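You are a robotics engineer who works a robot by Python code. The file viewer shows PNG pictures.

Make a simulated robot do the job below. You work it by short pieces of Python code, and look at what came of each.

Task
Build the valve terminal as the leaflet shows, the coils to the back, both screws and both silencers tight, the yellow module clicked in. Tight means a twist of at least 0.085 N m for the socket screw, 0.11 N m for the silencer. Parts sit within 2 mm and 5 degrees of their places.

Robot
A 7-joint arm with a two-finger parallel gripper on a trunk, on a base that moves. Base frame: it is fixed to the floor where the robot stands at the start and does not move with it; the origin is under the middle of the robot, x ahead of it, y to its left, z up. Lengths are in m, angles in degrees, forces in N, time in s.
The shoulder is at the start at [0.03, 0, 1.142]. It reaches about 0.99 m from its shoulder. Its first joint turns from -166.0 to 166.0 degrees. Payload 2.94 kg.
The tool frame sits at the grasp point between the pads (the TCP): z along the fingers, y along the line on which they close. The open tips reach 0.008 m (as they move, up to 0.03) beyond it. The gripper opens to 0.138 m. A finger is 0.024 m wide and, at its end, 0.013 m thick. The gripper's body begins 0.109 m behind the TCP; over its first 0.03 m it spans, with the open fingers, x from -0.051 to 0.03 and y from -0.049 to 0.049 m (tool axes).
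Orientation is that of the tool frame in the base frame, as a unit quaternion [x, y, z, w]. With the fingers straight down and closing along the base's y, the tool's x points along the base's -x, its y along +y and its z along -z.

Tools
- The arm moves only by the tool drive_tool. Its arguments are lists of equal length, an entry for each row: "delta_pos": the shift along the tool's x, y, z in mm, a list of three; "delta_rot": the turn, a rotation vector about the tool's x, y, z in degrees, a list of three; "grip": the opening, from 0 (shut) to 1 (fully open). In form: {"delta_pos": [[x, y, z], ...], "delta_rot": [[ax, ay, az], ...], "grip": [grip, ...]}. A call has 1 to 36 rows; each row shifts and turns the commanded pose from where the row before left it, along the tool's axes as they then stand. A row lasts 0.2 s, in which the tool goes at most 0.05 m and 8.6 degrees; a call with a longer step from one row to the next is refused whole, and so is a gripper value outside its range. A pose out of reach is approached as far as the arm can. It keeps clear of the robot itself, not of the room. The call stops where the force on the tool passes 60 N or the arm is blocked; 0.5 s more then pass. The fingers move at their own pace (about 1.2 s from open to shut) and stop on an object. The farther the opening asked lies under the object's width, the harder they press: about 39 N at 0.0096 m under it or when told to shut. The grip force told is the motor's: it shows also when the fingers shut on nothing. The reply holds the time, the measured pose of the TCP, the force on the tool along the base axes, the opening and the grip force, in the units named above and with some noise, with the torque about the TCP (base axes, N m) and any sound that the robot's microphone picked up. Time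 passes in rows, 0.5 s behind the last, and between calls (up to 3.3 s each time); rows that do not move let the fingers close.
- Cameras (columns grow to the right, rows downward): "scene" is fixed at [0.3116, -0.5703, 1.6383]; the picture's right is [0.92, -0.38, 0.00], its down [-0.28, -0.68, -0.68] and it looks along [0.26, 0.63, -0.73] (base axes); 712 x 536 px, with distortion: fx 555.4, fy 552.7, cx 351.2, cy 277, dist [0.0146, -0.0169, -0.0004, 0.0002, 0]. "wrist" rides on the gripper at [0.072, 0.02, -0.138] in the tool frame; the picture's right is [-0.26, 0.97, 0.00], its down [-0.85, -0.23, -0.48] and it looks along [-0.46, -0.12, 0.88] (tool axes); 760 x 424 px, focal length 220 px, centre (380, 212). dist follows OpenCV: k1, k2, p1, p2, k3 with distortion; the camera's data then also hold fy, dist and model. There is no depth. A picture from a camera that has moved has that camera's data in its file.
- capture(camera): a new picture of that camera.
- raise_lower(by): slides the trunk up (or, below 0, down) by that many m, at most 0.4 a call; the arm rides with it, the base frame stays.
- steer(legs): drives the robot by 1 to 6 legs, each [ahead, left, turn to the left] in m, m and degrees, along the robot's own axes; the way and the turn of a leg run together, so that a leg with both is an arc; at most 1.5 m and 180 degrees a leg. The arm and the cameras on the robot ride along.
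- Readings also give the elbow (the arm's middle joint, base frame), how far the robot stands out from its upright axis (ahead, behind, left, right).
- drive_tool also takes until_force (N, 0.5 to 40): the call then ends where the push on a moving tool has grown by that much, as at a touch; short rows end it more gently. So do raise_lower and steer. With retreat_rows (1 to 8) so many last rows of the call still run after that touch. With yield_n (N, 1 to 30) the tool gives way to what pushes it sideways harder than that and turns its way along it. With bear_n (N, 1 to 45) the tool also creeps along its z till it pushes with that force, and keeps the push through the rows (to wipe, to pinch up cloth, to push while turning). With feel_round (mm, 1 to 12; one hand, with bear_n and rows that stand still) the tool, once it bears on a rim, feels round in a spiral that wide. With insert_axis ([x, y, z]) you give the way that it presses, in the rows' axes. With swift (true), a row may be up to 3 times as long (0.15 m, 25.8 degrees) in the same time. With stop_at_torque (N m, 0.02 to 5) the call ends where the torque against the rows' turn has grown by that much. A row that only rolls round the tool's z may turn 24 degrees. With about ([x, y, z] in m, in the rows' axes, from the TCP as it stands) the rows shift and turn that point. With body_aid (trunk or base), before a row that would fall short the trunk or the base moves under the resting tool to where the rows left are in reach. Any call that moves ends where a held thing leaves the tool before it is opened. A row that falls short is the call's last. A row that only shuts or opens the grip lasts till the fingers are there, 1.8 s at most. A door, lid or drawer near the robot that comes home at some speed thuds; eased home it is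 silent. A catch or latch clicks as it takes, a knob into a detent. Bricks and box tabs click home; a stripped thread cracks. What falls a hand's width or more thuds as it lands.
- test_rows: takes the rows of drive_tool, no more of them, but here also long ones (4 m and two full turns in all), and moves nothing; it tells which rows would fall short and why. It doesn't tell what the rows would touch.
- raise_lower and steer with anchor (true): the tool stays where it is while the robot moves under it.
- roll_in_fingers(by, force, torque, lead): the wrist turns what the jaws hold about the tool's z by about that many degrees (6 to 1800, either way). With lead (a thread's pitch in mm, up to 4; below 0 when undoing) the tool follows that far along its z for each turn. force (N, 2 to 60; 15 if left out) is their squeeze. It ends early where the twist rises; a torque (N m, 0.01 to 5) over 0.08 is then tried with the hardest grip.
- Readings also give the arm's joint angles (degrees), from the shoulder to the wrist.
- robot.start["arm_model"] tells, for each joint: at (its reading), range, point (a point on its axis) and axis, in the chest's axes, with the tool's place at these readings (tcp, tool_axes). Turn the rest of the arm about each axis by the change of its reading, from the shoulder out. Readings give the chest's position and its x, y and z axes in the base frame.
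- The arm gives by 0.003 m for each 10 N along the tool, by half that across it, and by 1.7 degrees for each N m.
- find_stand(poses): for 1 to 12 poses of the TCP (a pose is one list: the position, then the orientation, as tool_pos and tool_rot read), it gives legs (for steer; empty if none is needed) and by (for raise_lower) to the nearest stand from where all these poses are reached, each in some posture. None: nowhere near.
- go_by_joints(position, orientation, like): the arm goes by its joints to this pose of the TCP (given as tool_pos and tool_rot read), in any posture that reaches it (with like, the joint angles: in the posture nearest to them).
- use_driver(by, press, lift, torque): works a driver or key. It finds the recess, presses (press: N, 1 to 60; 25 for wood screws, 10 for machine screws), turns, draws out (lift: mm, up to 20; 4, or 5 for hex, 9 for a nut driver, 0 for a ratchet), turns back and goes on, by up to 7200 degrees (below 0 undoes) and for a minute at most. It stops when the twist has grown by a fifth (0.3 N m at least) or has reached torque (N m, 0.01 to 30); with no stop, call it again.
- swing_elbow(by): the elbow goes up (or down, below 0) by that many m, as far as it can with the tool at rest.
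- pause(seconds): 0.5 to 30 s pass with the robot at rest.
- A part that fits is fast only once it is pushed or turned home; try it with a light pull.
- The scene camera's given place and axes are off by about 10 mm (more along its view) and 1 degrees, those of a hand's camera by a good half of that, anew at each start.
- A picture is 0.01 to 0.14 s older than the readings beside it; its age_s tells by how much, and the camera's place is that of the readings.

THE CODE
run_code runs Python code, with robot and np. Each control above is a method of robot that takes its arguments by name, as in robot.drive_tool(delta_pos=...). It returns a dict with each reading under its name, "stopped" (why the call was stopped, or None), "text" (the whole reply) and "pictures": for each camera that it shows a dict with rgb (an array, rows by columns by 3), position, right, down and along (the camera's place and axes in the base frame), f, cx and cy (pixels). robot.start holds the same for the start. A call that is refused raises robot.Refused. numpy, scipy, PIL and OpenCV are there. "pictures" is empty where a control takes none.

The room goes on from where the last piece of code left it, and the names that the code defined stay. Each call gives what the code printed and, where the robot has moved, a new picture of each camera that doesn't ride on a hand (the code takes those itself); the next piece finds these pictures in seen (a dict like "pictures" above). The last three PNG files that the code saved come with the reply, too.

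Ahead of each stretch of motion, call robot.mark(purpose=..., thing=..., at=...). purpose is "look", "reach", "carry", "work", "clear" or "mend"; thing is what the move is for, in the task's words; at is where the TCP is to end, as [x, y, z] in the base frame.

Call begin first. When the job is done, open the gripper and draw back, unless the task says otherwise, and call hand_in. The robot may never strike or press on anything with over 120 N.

Request:
begin()

```text
The code runs in /workdir/runs/start0.
clock: 0.0
tool_pos: [0.451, 0.0563, 1.1615]
tool_rot: [0.0, 1.0, 0.0, 0.0]
wrist_force: [-0.3, -0.1, 0.5]
moment: [0.0, -0.05, 0.01]
opening: 0.138
gripper_force: 0.0
joint angles: [-22.1, 7.2, -15.9, 98.8, 2.1, 74.3, 5.7]
elbow: [0.1059, 0.0195, 1.4946]
trunk travel left (down, up): [-0.362, 0.091]
robot x, y, heading: [0.0013, 0.0016, 0.0]
stands out: [0.501, 0.283, 0.283, 0.283]
chest position: [0.0002, -0.0012, 1.1424]
chest axes: [[1.0, 0.0, 0.0], [0.0, 1.0, 0.0], [0.0, 0.0, 1.0]]
at 0 s; pictures: scene
```

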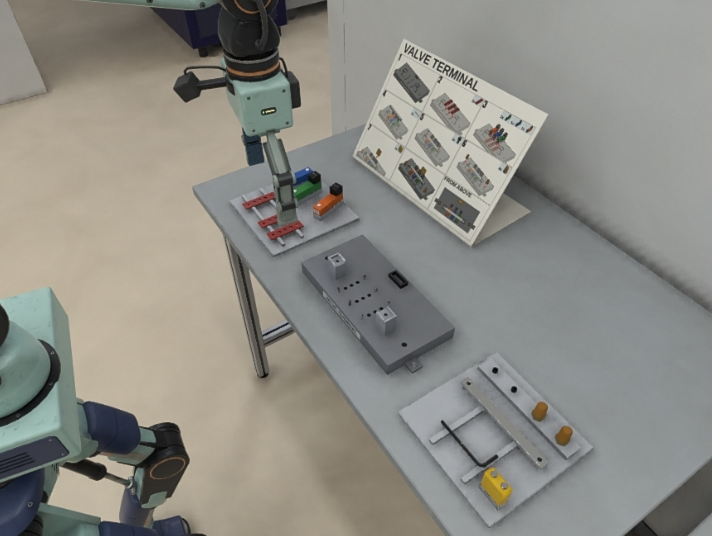

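```python
from PIL import Image
import cv2
print(robot.start.keys())
print(robot.start['arm_model'])
s=robot.capture(camera='scene'); w=robot.capture(camera='wrist')
print(s['text']); print(w['text'])
S=s['pictures']['scene']; W=w['pictures']['wrist']
print({k:v for k,v in S.items() if k!='rgb'}); print({k:v for k,v in W.items() if k!='rgb'})
def save(im,name,box=None,z=1):
    a=im['rgb'] if isinstance(im,dict) else im
    if box: a=a[box[1]:box[3],box[0]:box[2]]
    if z!=1: a=cv2.resize(np.ascontiguousarray(a),None,fx=z,fy=z,interpolation=cv2.INTER_CUBIC)
    Image.fromarray(a).save(name)
save(S,'a.png',(340,30,560,255),5)
save(W,'b.png',None,2)
save(S,'c.png',(220,150,610,536),3)
```

```text
dict_keys(['stopped', 'text', 'clock', 'tool_pos', 'tool_rot', 'wrist_force', 'moment', 'opening', 'gripper_force', 'joint angles', 'elbow', 'trunk travel left (down, up)', 'robot x, y, heading', 'stands out', 'chest position', 'chest axes', 'pictures', 'arm_model'])
{'at': [-22.09, 7.24, -15.91, 98.76, 2.06, 74.29, 5.74], 'range': [[-164.0, 164.0], [-84.0, 118.0], [-147.0, 147.0], [2.0, 147.0], [-164.0, 164.0], [-115.0, 115.0], [-172.0, 172.0]], 'point': [[0.03, 0.0, -0.14], [0.03, 0.0, 0.0], [0.0426, 0.0051, 0.1071], [0.1058, 0.0206, 0.353], [0.2222, 0.0336, 0.3556], [0.4501, 0.0565, 0.2911], [0.4501, 0.0565, 0.2211]], 'axis': [[0.0, 0.0, -1.0], [-0.376, 0.9266, 0.0], [0.1168, 0.0474, 0.992], [-0.1097, 0.9934, -0.0345], [0.9578, 0.0963, -0.2708], [-0.1, 0.995, 0.0001], [0.0, 0.0001, -1.0]], 'slides': [False, False, False, False, False, False, False], 'tcp': [0.4501, 0.0565, 0.0191], 'tool_axes': [[-1.0, 0.0, 0.0], [0.0, 1.0, 0.0001], [0.0, 0.0001, -1.0]]}
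taken
taken
{'position': array([ 0.3116, -0.5703,  1.6383]), 'right': array([ 0.9244, -0.3813,  0.    ]), 'down': array([-0.2785, -0.6751, -0.6832]), 'along': array([ 0.2605,  0.6316, -0.7302]), 'f': 555.4, 'cx': 351.2, 'cy': 277.0, 'fy': 552.7, 'dist': array([ 0.0146, -0.0169, -0.0004,  0.0002,  0.    ]), 'model': 'radial', 'age_s': 0.082}
{'position': array([0.3795, 0.076 , 1.2992]), 'right': array([2.619e-01, 9.651e-01, 2.000e-04]), 'down': array([ 0.8488, -0.2304,  0.4759]), 'along': array([ 0.4593, -0.1244, -0.8795]), 'f': 219.5, 'cx': 380.0, 'cy': 212.0, 'age_s': 0.077}
at 0 s; pictures: a.png, b.png, c.png
```

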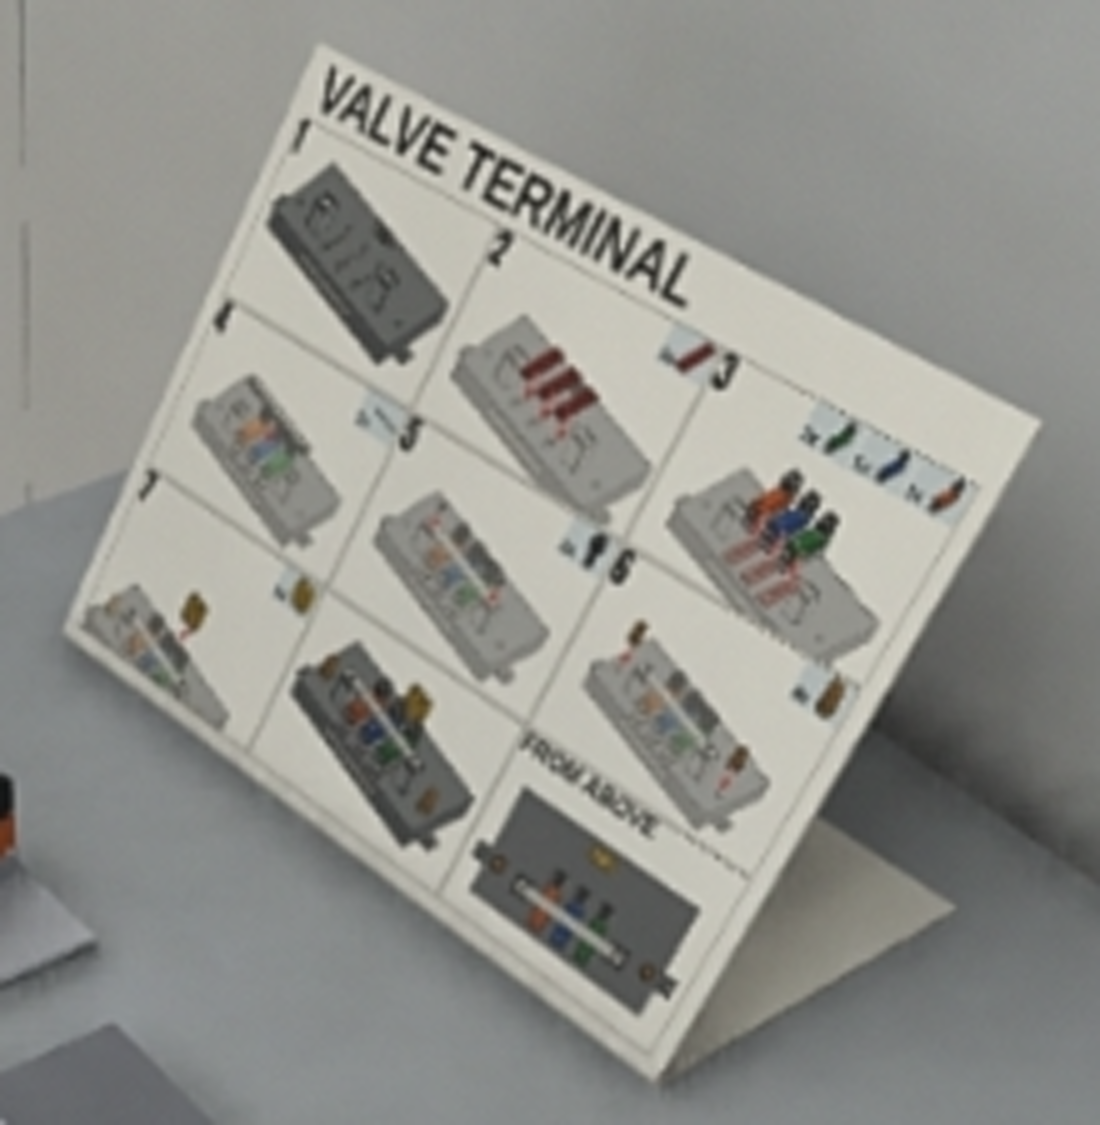

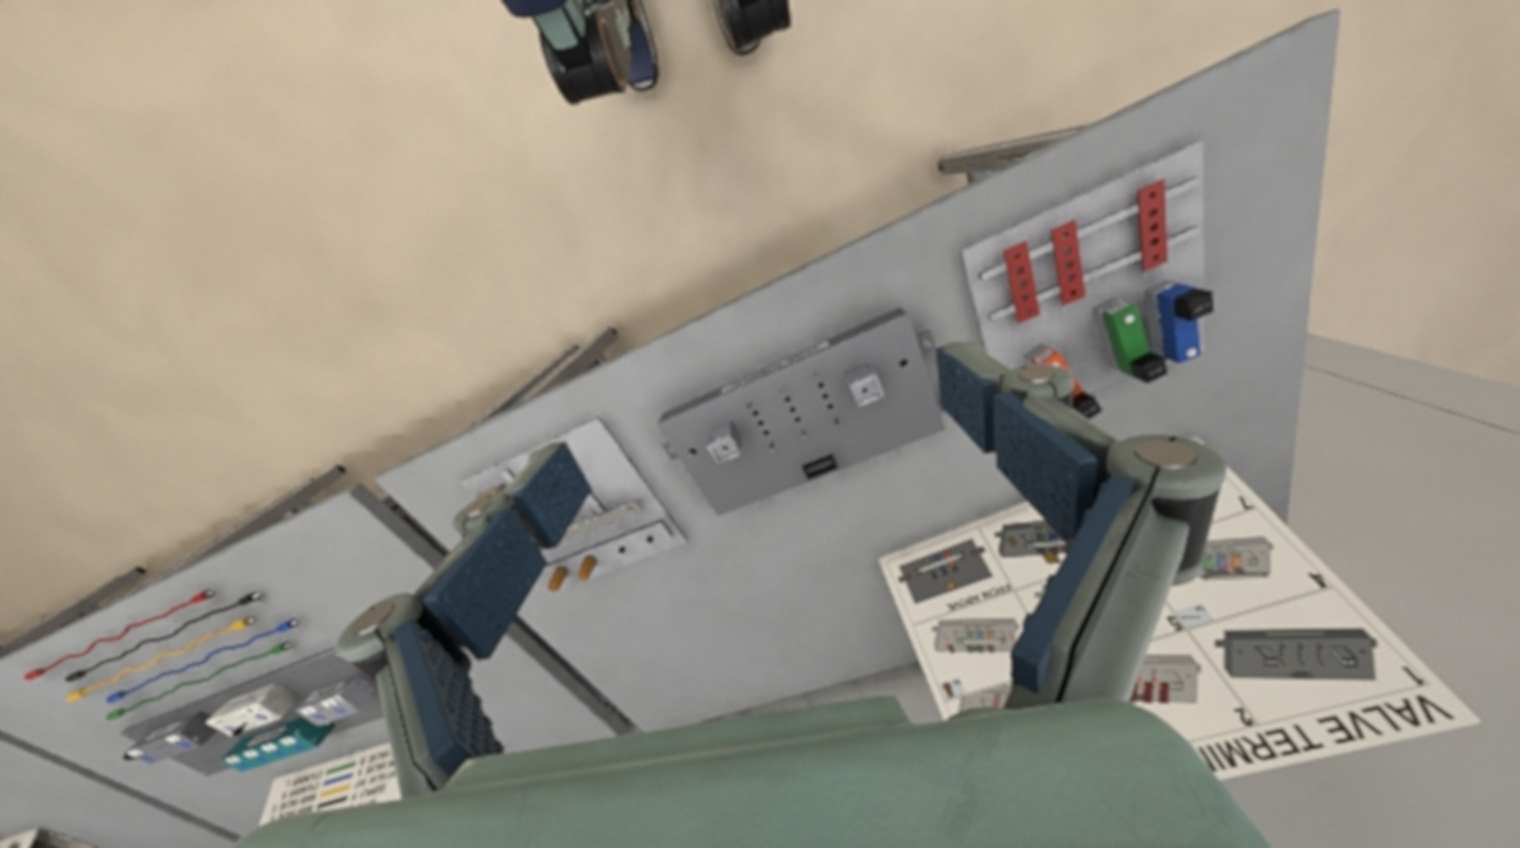

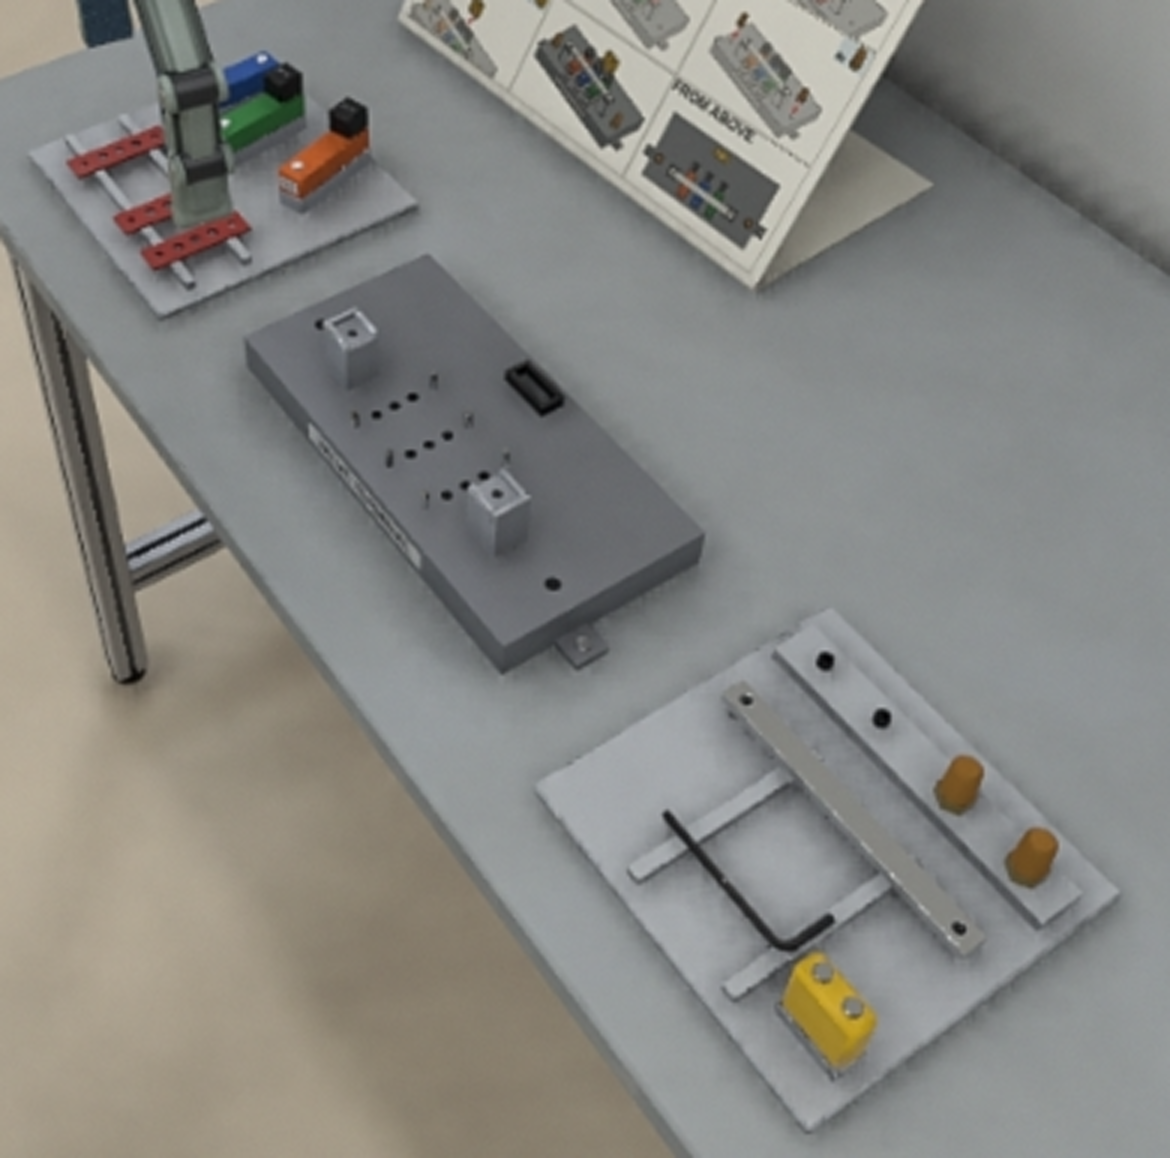

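```python
import time
def cap(cam,n=6):
    acc=None
    for i in range(n):
        p=robot.capture(camera=cam)['pictures'][cam]
        acc=p['rgb'].astype(np.float32) if acc is None else acc+p['rgb']
    p=dict(p); p['f32']=acc/n; p['rgb']=np.clip(acc/n+0.5,0,255).astype(np.uint8)
    return p
t=time.time()
S0=cap('scene',12); W0=cap('wrist',12)
print(time.time()-t)
src=np.float32([[340+320/5,30+43/5],[340+1042/5,30+420/5],[340+658/5,30+1080/5],[340+63/5,30+630/5]])-0.5
dst=np.float32([[0,0],[1500,0],[1500,1100],[0,1100]])
H=cv2.getPerspectiveTransform(src,dst)
a=cv2.warpPerspective(S0['f32'],H,(1500,1100),flags=cv2.INTER_LANCZOS4)
a=a+1.0*(a-cv2.GaussianBlur(a,(0,0),8))
save(np.clip(a*1.2,0,255).astype(np.uint8),'a.png')
save(W0,'b.png',(430,220,760,424),4)
save(W0,'c.png',(310,50,630,270),5)
```

```text
8.325737237930298
at 0 s; pictures: a.png, b.png, c.png
```

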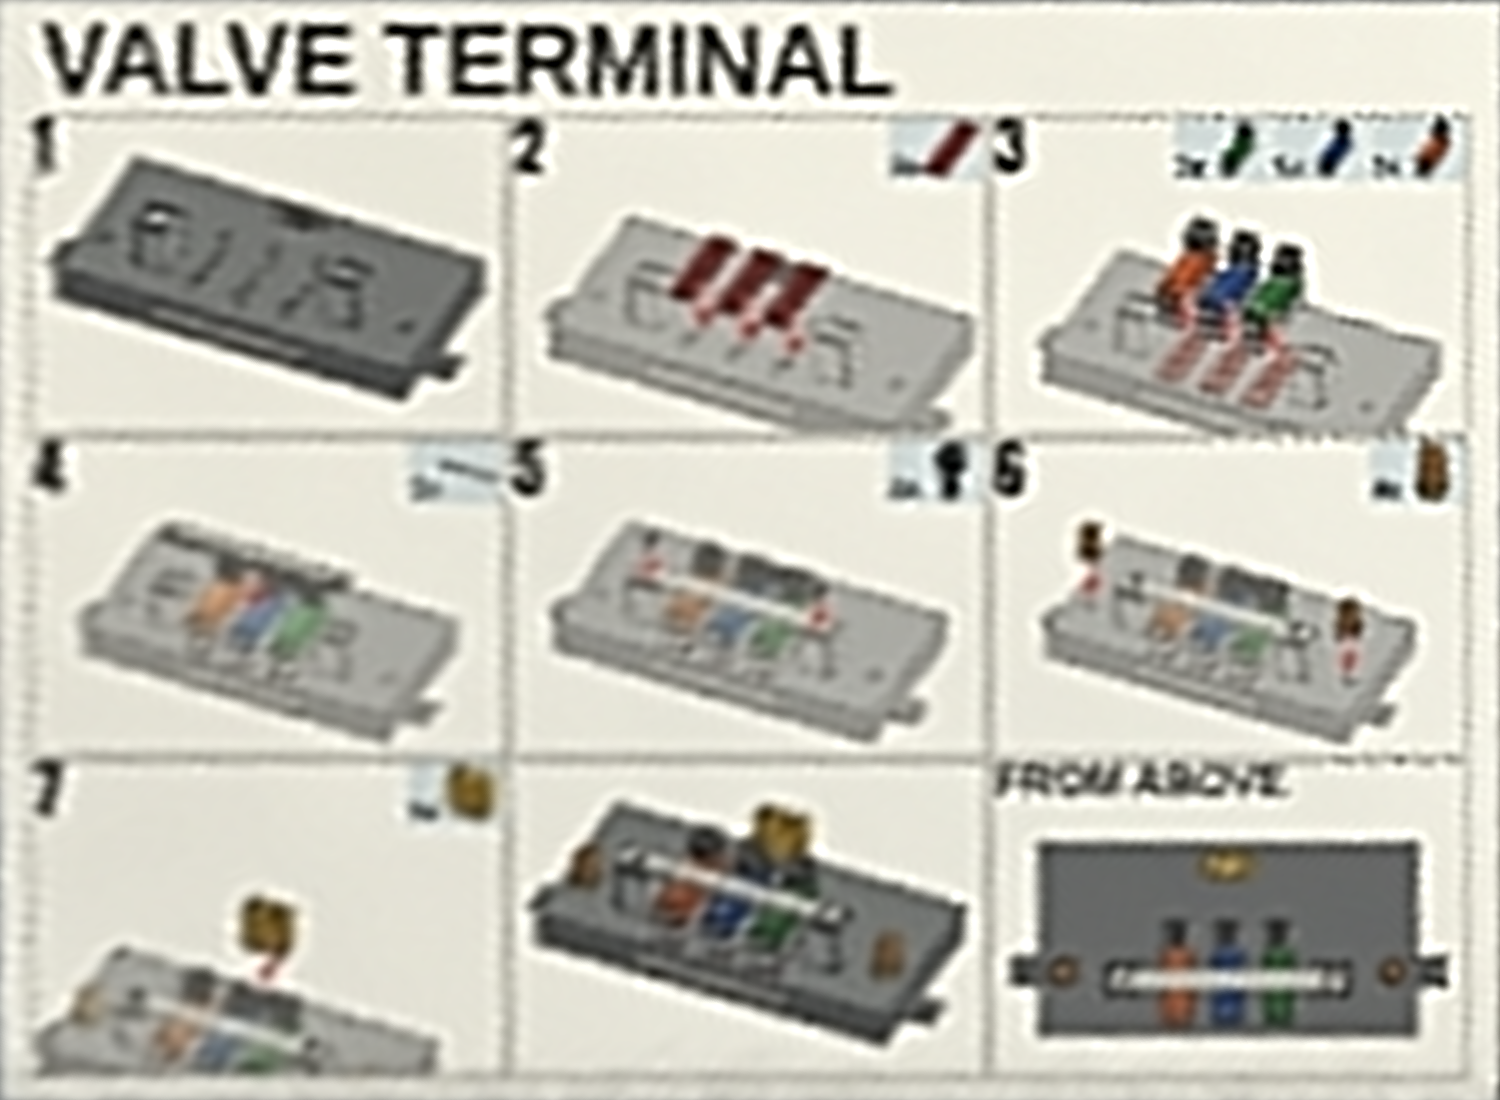

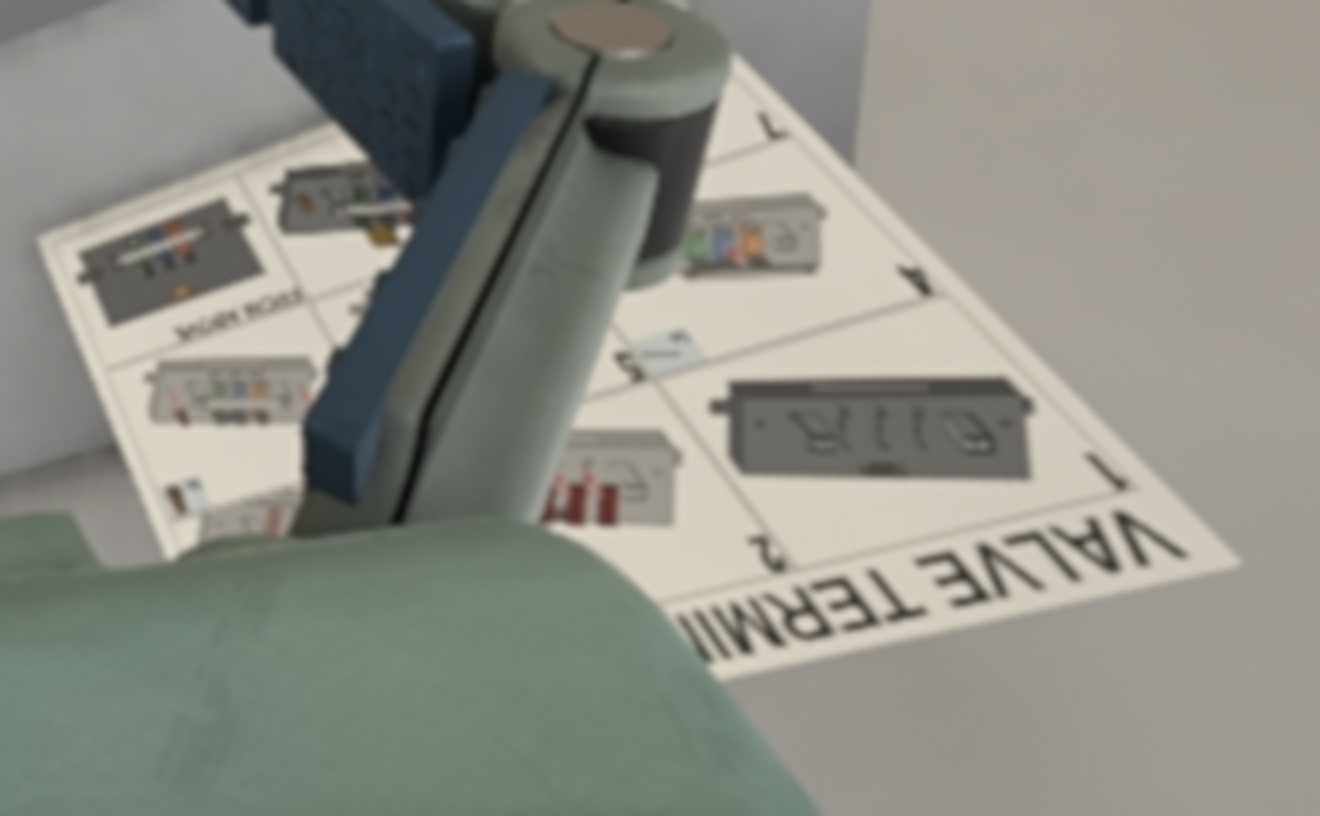

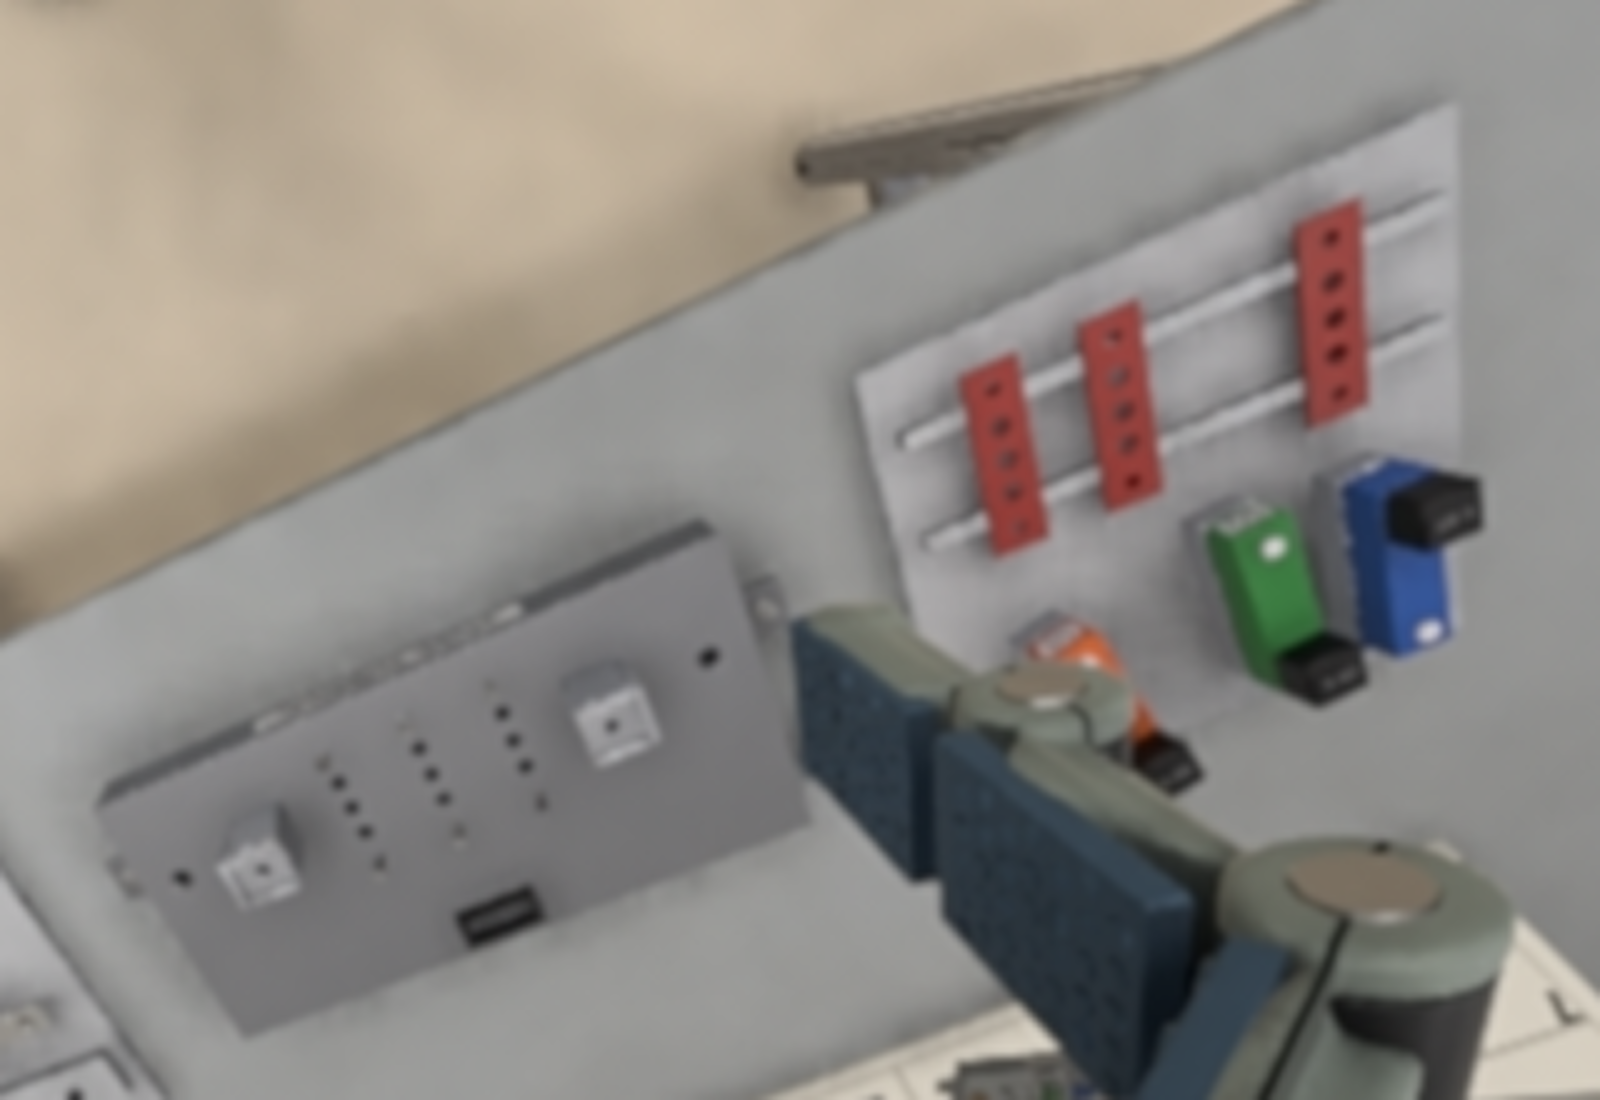

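```python
from scipy.spatial.transform import Rotation as Rot
from scipy.optimize import least_squares
np.set_printoptions(precision=4,suppress=True,linewidth=160)
def camR(c): return np.array([c['right'],c['down'],c['along']]).T
def proj(c,P):
    P=np.atleast_2d(P); q=(P-c['position'])@camR(c)
    x=q[:,0]/q[:,2]; y=q[:,1]/q[:,2]
    if 'dist' in c:
        k1,k2,p1,p2,k3=c['dist']; r2=x*x+y*y; d=1+k1*r2+k2*r2*r2+k3*r2**3
        x,y=x*d+2*p1*x*y+p2*(r2+2*x*x), y*d+p1*(r2+2*y*y)+2*p2*x*y
    return np.stack([c['f']*x+c['cx'],c.get('fy',c['f'])*y+c['cy']],1)
def ray(c,uv):
    if 'dist' in c:
        K=np.array([[c['f'],0,c['cx']],[0,c['fy'],c['cy']],[0,0,1]])
        x,y=cv2.undistortPoints(np.array([[uv]],float),K,np.array(c['dist']))[0,0]
    else: x,y=(uv[0]-c['cx'])/c['f'],(uv[1]-c['cy'])/c['f']
    d=camR(c)@np.array([x,y,1]); return d/np.linalg.norm(d)
def onz(c,uv,z):
    d=ray(c,uv); return c['position']+d*(z-c['position'][2])/d[2]
def tri(obs):
    A=np.zeros((3,3));b=np.zeros(3)
    for c,uv in obs:
        d=ray(c,uv);M=np.eye(3)-np.outer(d,d);A+=M;b+=M@c['position']
    P=np.linalg.solve(A,b)
    return P,[np.round(proj(c,P)[0]-uv,2) for c,uv in obs]
def uz(p,o,z): return np.array([(p[0]+.5)/z-.5+o[0],(p[1]+.5)/z-.5+o[1]])
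sp={'pL0':(376,414),'pL1':(394,406),'pL2':(412,397),'pM0':(410,454),'pM1':(429,444),'pM2':(447,435),'pR0':(446,495),'pR1':(465,485),'sR':(553,583),'hL':(352,333),'hR':(497,493),'gA1':(176,247),'gA2':(195,240),'gA3':(213,233),'cFL':(246,339),'cFR':(503,647),'cBR':(705,536),'cBL':(428,255)}
wp={'pL0':(502,712),'pL1':(513,740),'pL2':(525,766),'pM0':(419,748),'pM1':(431,774),'pM2':(443,799),'pR0':(338,782),'pR1':(352,807),'sR':(182,877),'hL':(612,725),'hR':(263,870),'gA1':(1001,427),'gA2':(1008,461),'gA3':(1014,492),'cFL':(718,537),'cFR':(97,808),'cBR':(246,1038),'cBL':(812,822)}
for k in sp: print(k,*tri([(S0,uz(sp[k],(220,150),3)),(W0,uz(wp[k],(310,50),5))]))
save(S0,'a.png',(295,225,465,385),8)
save(S0,'b.png',(390,345,600,536),7)
save(S0,'c.png',(220,155,370,265),9)
```

```text
pL0 [0.5751 0.0889 0.8545] [array([ 2.13, -1.75]), array([-0.86, -2.24])]
pL1 [0.5886 0.0908 0.8553] [array([ 2.3 , -1.99]), array([-0.98, -2.44])]
pL2 [0.6021 0.0933 0.8559] [array([ 2.28, -2.09]), array([-1.03, -2.45])]
pM0 [0.5823 0.0499 0.8545] [array([ 2.25, -1.86]), array([-0.89, -2.28])]
pM1 [0.5958 0.0521 0.8557] [array([ 2.13, -1.85]), array([-0.88, -2.18])]
pM2 [0.6091 0.0544 0.8563] [array([ 2.13, -1.95]), array([-0.92, -2.21])]
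pR0 [0.5893 0.0107 0.855 ] [array([ 2.17, -1.8 ]), array([-0.83, -2.12])]
pR1 [0.6031 0.0134 0.8553] [array([ 2.14, -1.86]), array([-0.85, -2.11])]
sR [ 0.6191 -0.0739  0.8554] [array([ 1.88, -1.64]), array([-0.68, -1.7 ])]
hL [0.5755 0.1293 0.8908] [array([ 2.21, -2.01]), array([-1.09, -2.59])]
hR [ 0.6039 -0.0266  0.8922] [array([ 2.11, -1.91]), array([-0.87, -2.12])]
gA1 [0.511  0.3059 0.8389] [array([ 2.89, -1.94]), array([-0.99, -3.63])]
gA2 [0.5257 0.3088 0.8384] [array([ 2.73, -2.  ]), array([-1.09, -3.44])]
gA3 [0.5396 0.3112 0.8384] [array([ 2.51, -1.99]), array([-1.13, -3.18])]
cFL [0.5237 0.1901 0.848 ] [array([ 2.65, -1.81]), array([-0.93, -3.02])]
cFR [ 0.5755 -0.1007  0.851 ] [array([ 2.22, -1.66]), array([-0.74, -1.91])]
cBR [ 0.7195 -0.0752  0.8541] [array([ 2.04, -2.31]), array([-0.86, -1.97])]
cBL [0.6643 0.214  0.8565] [array([ 1.8 , -2.33]), array([-1.36, -2.34])]
at 0 s; pictures: a.png, b.png, c.png
```

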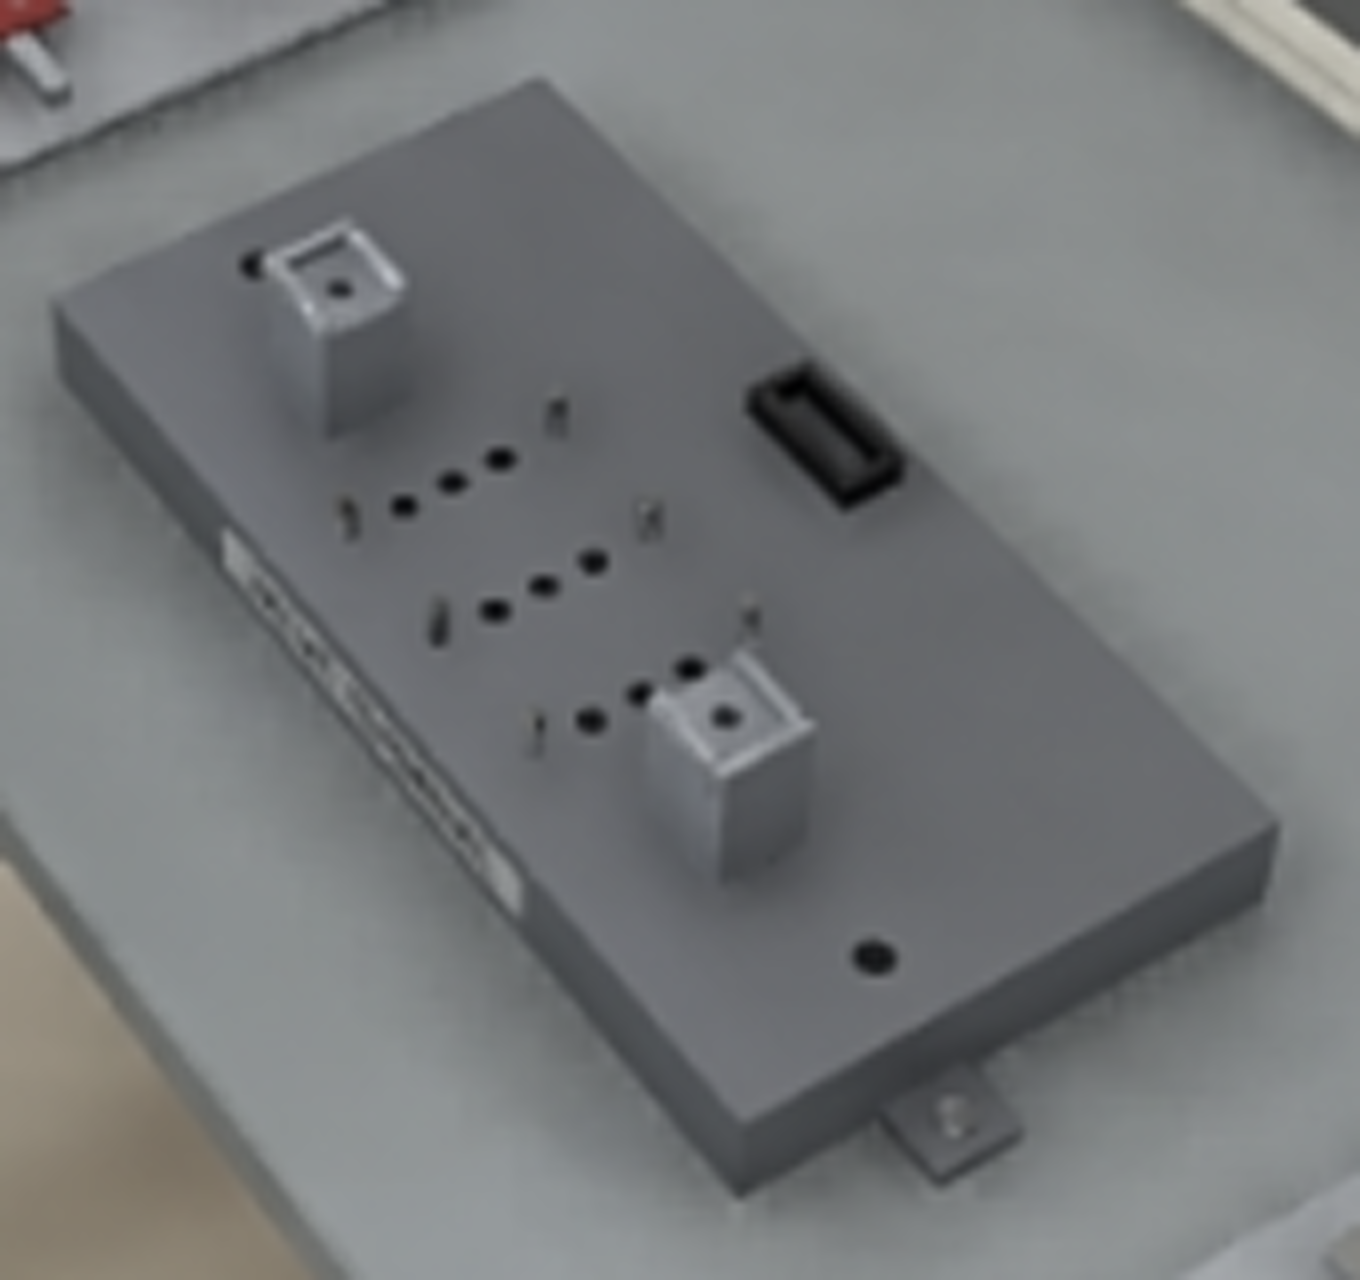

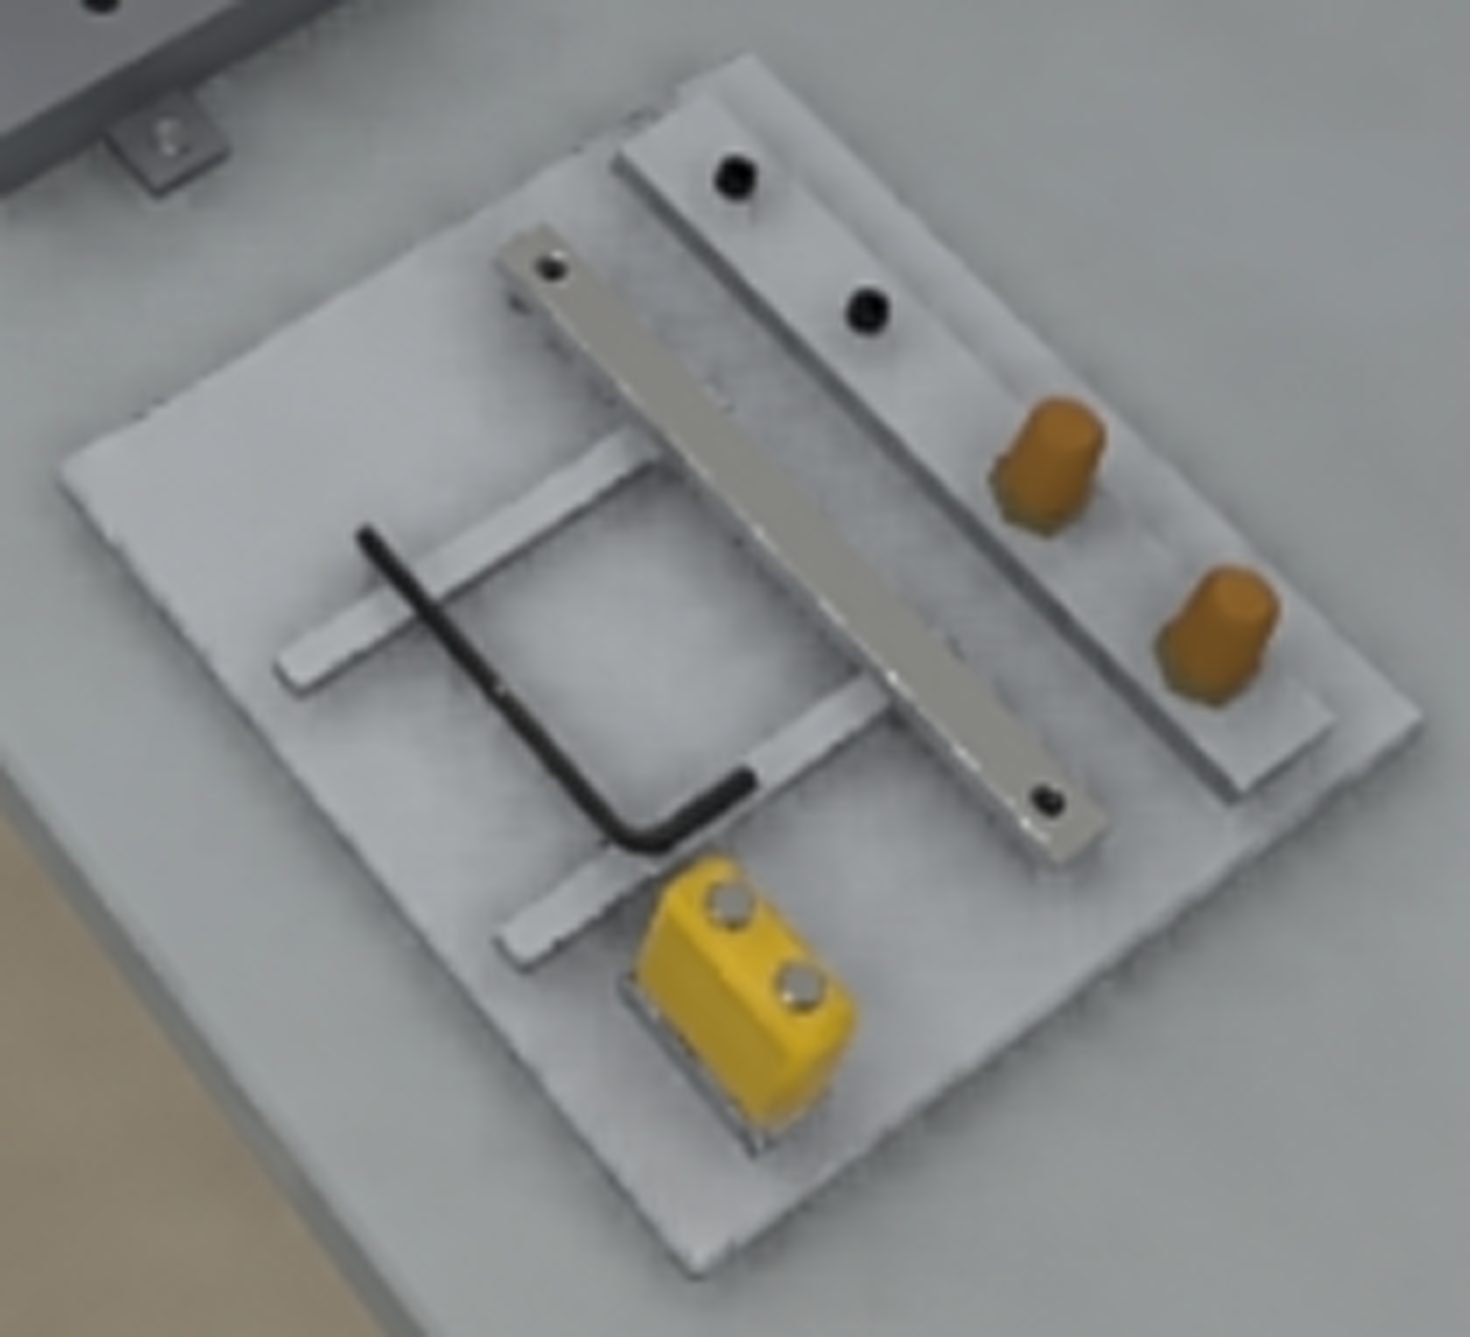

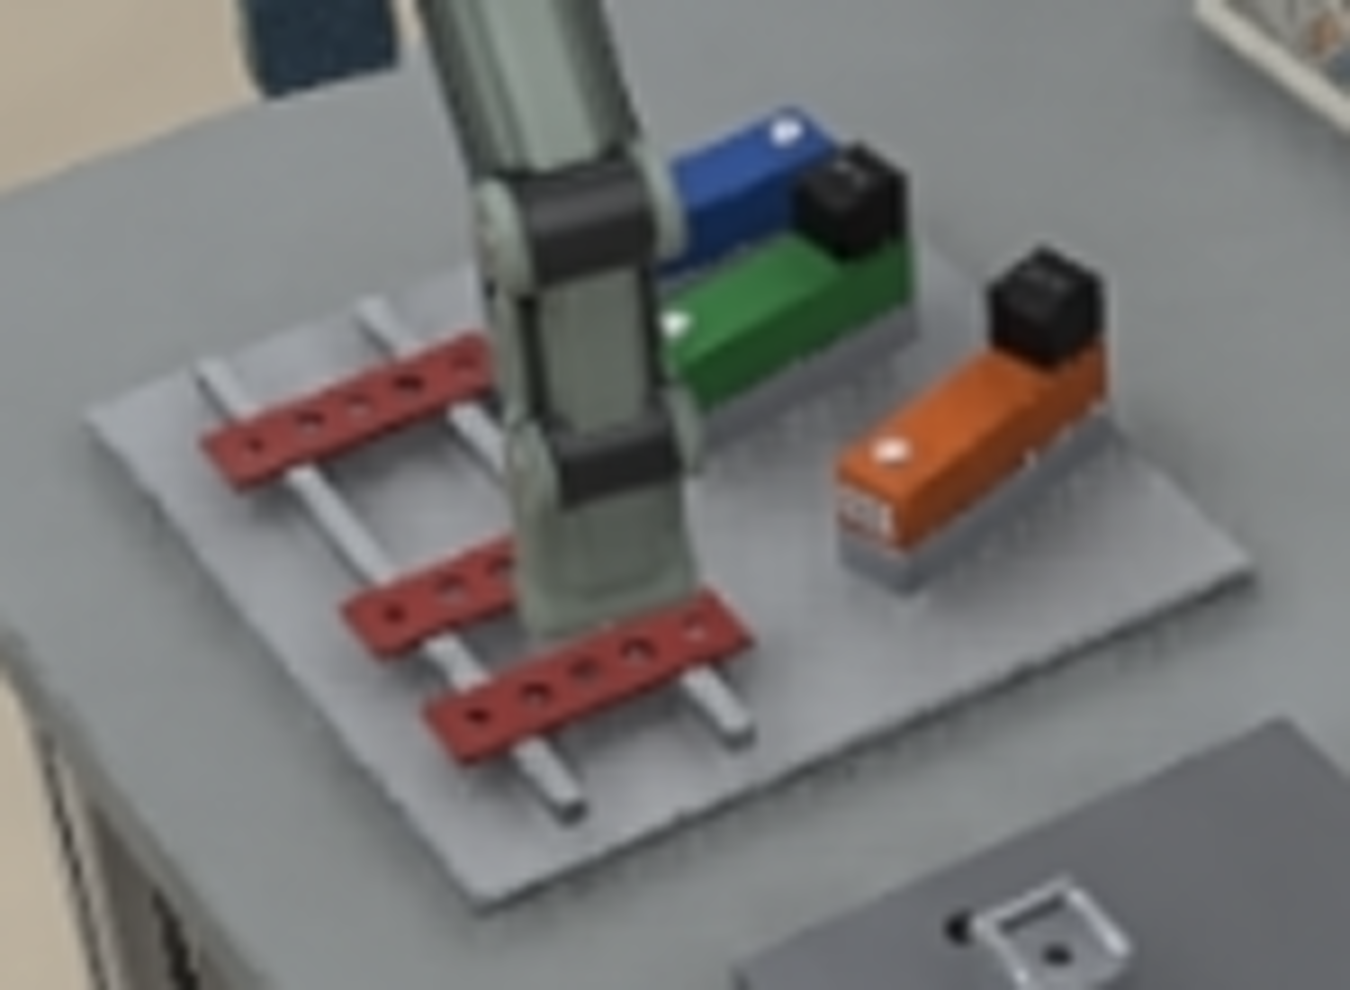

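```python
for k,p,z in [('screw1',(736,178),.845),('screw2',(868,312),.845),('sil1',(1040,490),.845),('sil2',(1207,660),.845),('barL',(552,266),.845),('barR',(1048,802),.845),('mod',(765,945),.875),('trayFL',(58,475),.83),('trayFR',(697,1270),.83)]:
    print(k,onz(S0,uz(p,(390,345),7),z))
for k,p,z in [('or',(970,400),.865),('gr',(770,280),.865),('bl',(700,175),.865),('gC',(360,403),.838),('gB',(500,565),.838)]:
    print(k,onz(S0,uz(p,(220,155),9),z))
for p in [(194,187),(300,332),(447,535),(354,156),(472,246)]: print(p,onz(S0,p,0.828))
def Rdown(yaw): return Rot.from_euler('z',yaw,degrees=True)*Rot.from_quat([0,1,0,0])
poses=[list(p)+list(Rdown(y).as_quat()) for p,y in [((0.75,-0.32,0.87),-80),((0.75,-0.32,0.98),-80),((0.61,0.45,0.87),100),((0.61,0.45,0.98),100),((0.5,0.42,0.86),-80),((0.6,0.05,0.88),-80),((0.6,-0.33,0.88),-80)]]
r=robot.find_stand(poses=poses); print(r['text'])
for i in range(4):
    r=robot.capture(camera='wrist'); p=r['pictures']['wrist']; print(r.keys(),p['position'],p['along'],p['right'])
save(W0,'a.png',(450,150,630,370),6)
save(W0,'b.png',(150,200,330,410),6)
save(S0,'c.png',(160,0,330,240),5)
```

```text
screw1 [ 0.7361 -0.1763  0.845 ]
screw2 [ 0.7444 -0.2201  0.845 ]
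sil1 [ 0.7539 -0.2743  0.845 ]
sil2 [ 0.763  -0.3229  0.845 ]
barL [ 0.6824 -0.181   0.845 ]
barR [ 0.7114 -0.3371  0.845 ]
mod [ 0.6261 -0.3495  0.875 ]
trayFL [ 0.5547 -0.1792  0.83  ]
trayFR [ 0.5955 -0.3882  0.83  ]
or [0.6289 0.3365 0.865 ]
gr [0.5995 0.4001 0.865 ]
bl [0.5973 0.4483 0.865 ]
gC [0.4973 0.4256 0.838 ]
gB [0.5115 0.3521 0.838 ]
(194, 187) [0.3698 0.541  0.828 ]
(300, 332) [0.4614 0.0384 0.828 ]
(447, 535) [ 0.5356 -0.3759  0.828 ]
(354, 156) [0.7665 0.5143 0.828 ]
(472, 246) [0.8702 0.1166 0.828 ]
legs: [[0.3, 0.0, 0.0]]
by: 0.0
dict_keys(['stopped', 'text', 'taken', 'pictures']) [0.3795 0.076  1.2992] [ 0.4593 -0.1244 -0.8795] [0.2619 0.9651 0.0002]
dict_keys(['stopped', 'text', 'taken', 'pictures']) [0.3795 0.076  1.2992] [ 0.4593 -0.1244 -0.8795] [0.2619 0.9651 0.0002]
dict_keys(['stopped', 'text', 'taken', 'pictures']) [0.3795 0.076  1.2992] [ 0.4593 -0.1244 -0.8795] [0.2619 0.9651 0.0002]
dict_keys(['stopped', 'text', 'taken', 'pictures']) [0.3795 0.076  1.2992] [ 0.4593 -0.1244 -0.8795] [0.2619 0.9651 0.0002]
at 0 s; pictures: scene, a.png, b.png, c.png
```

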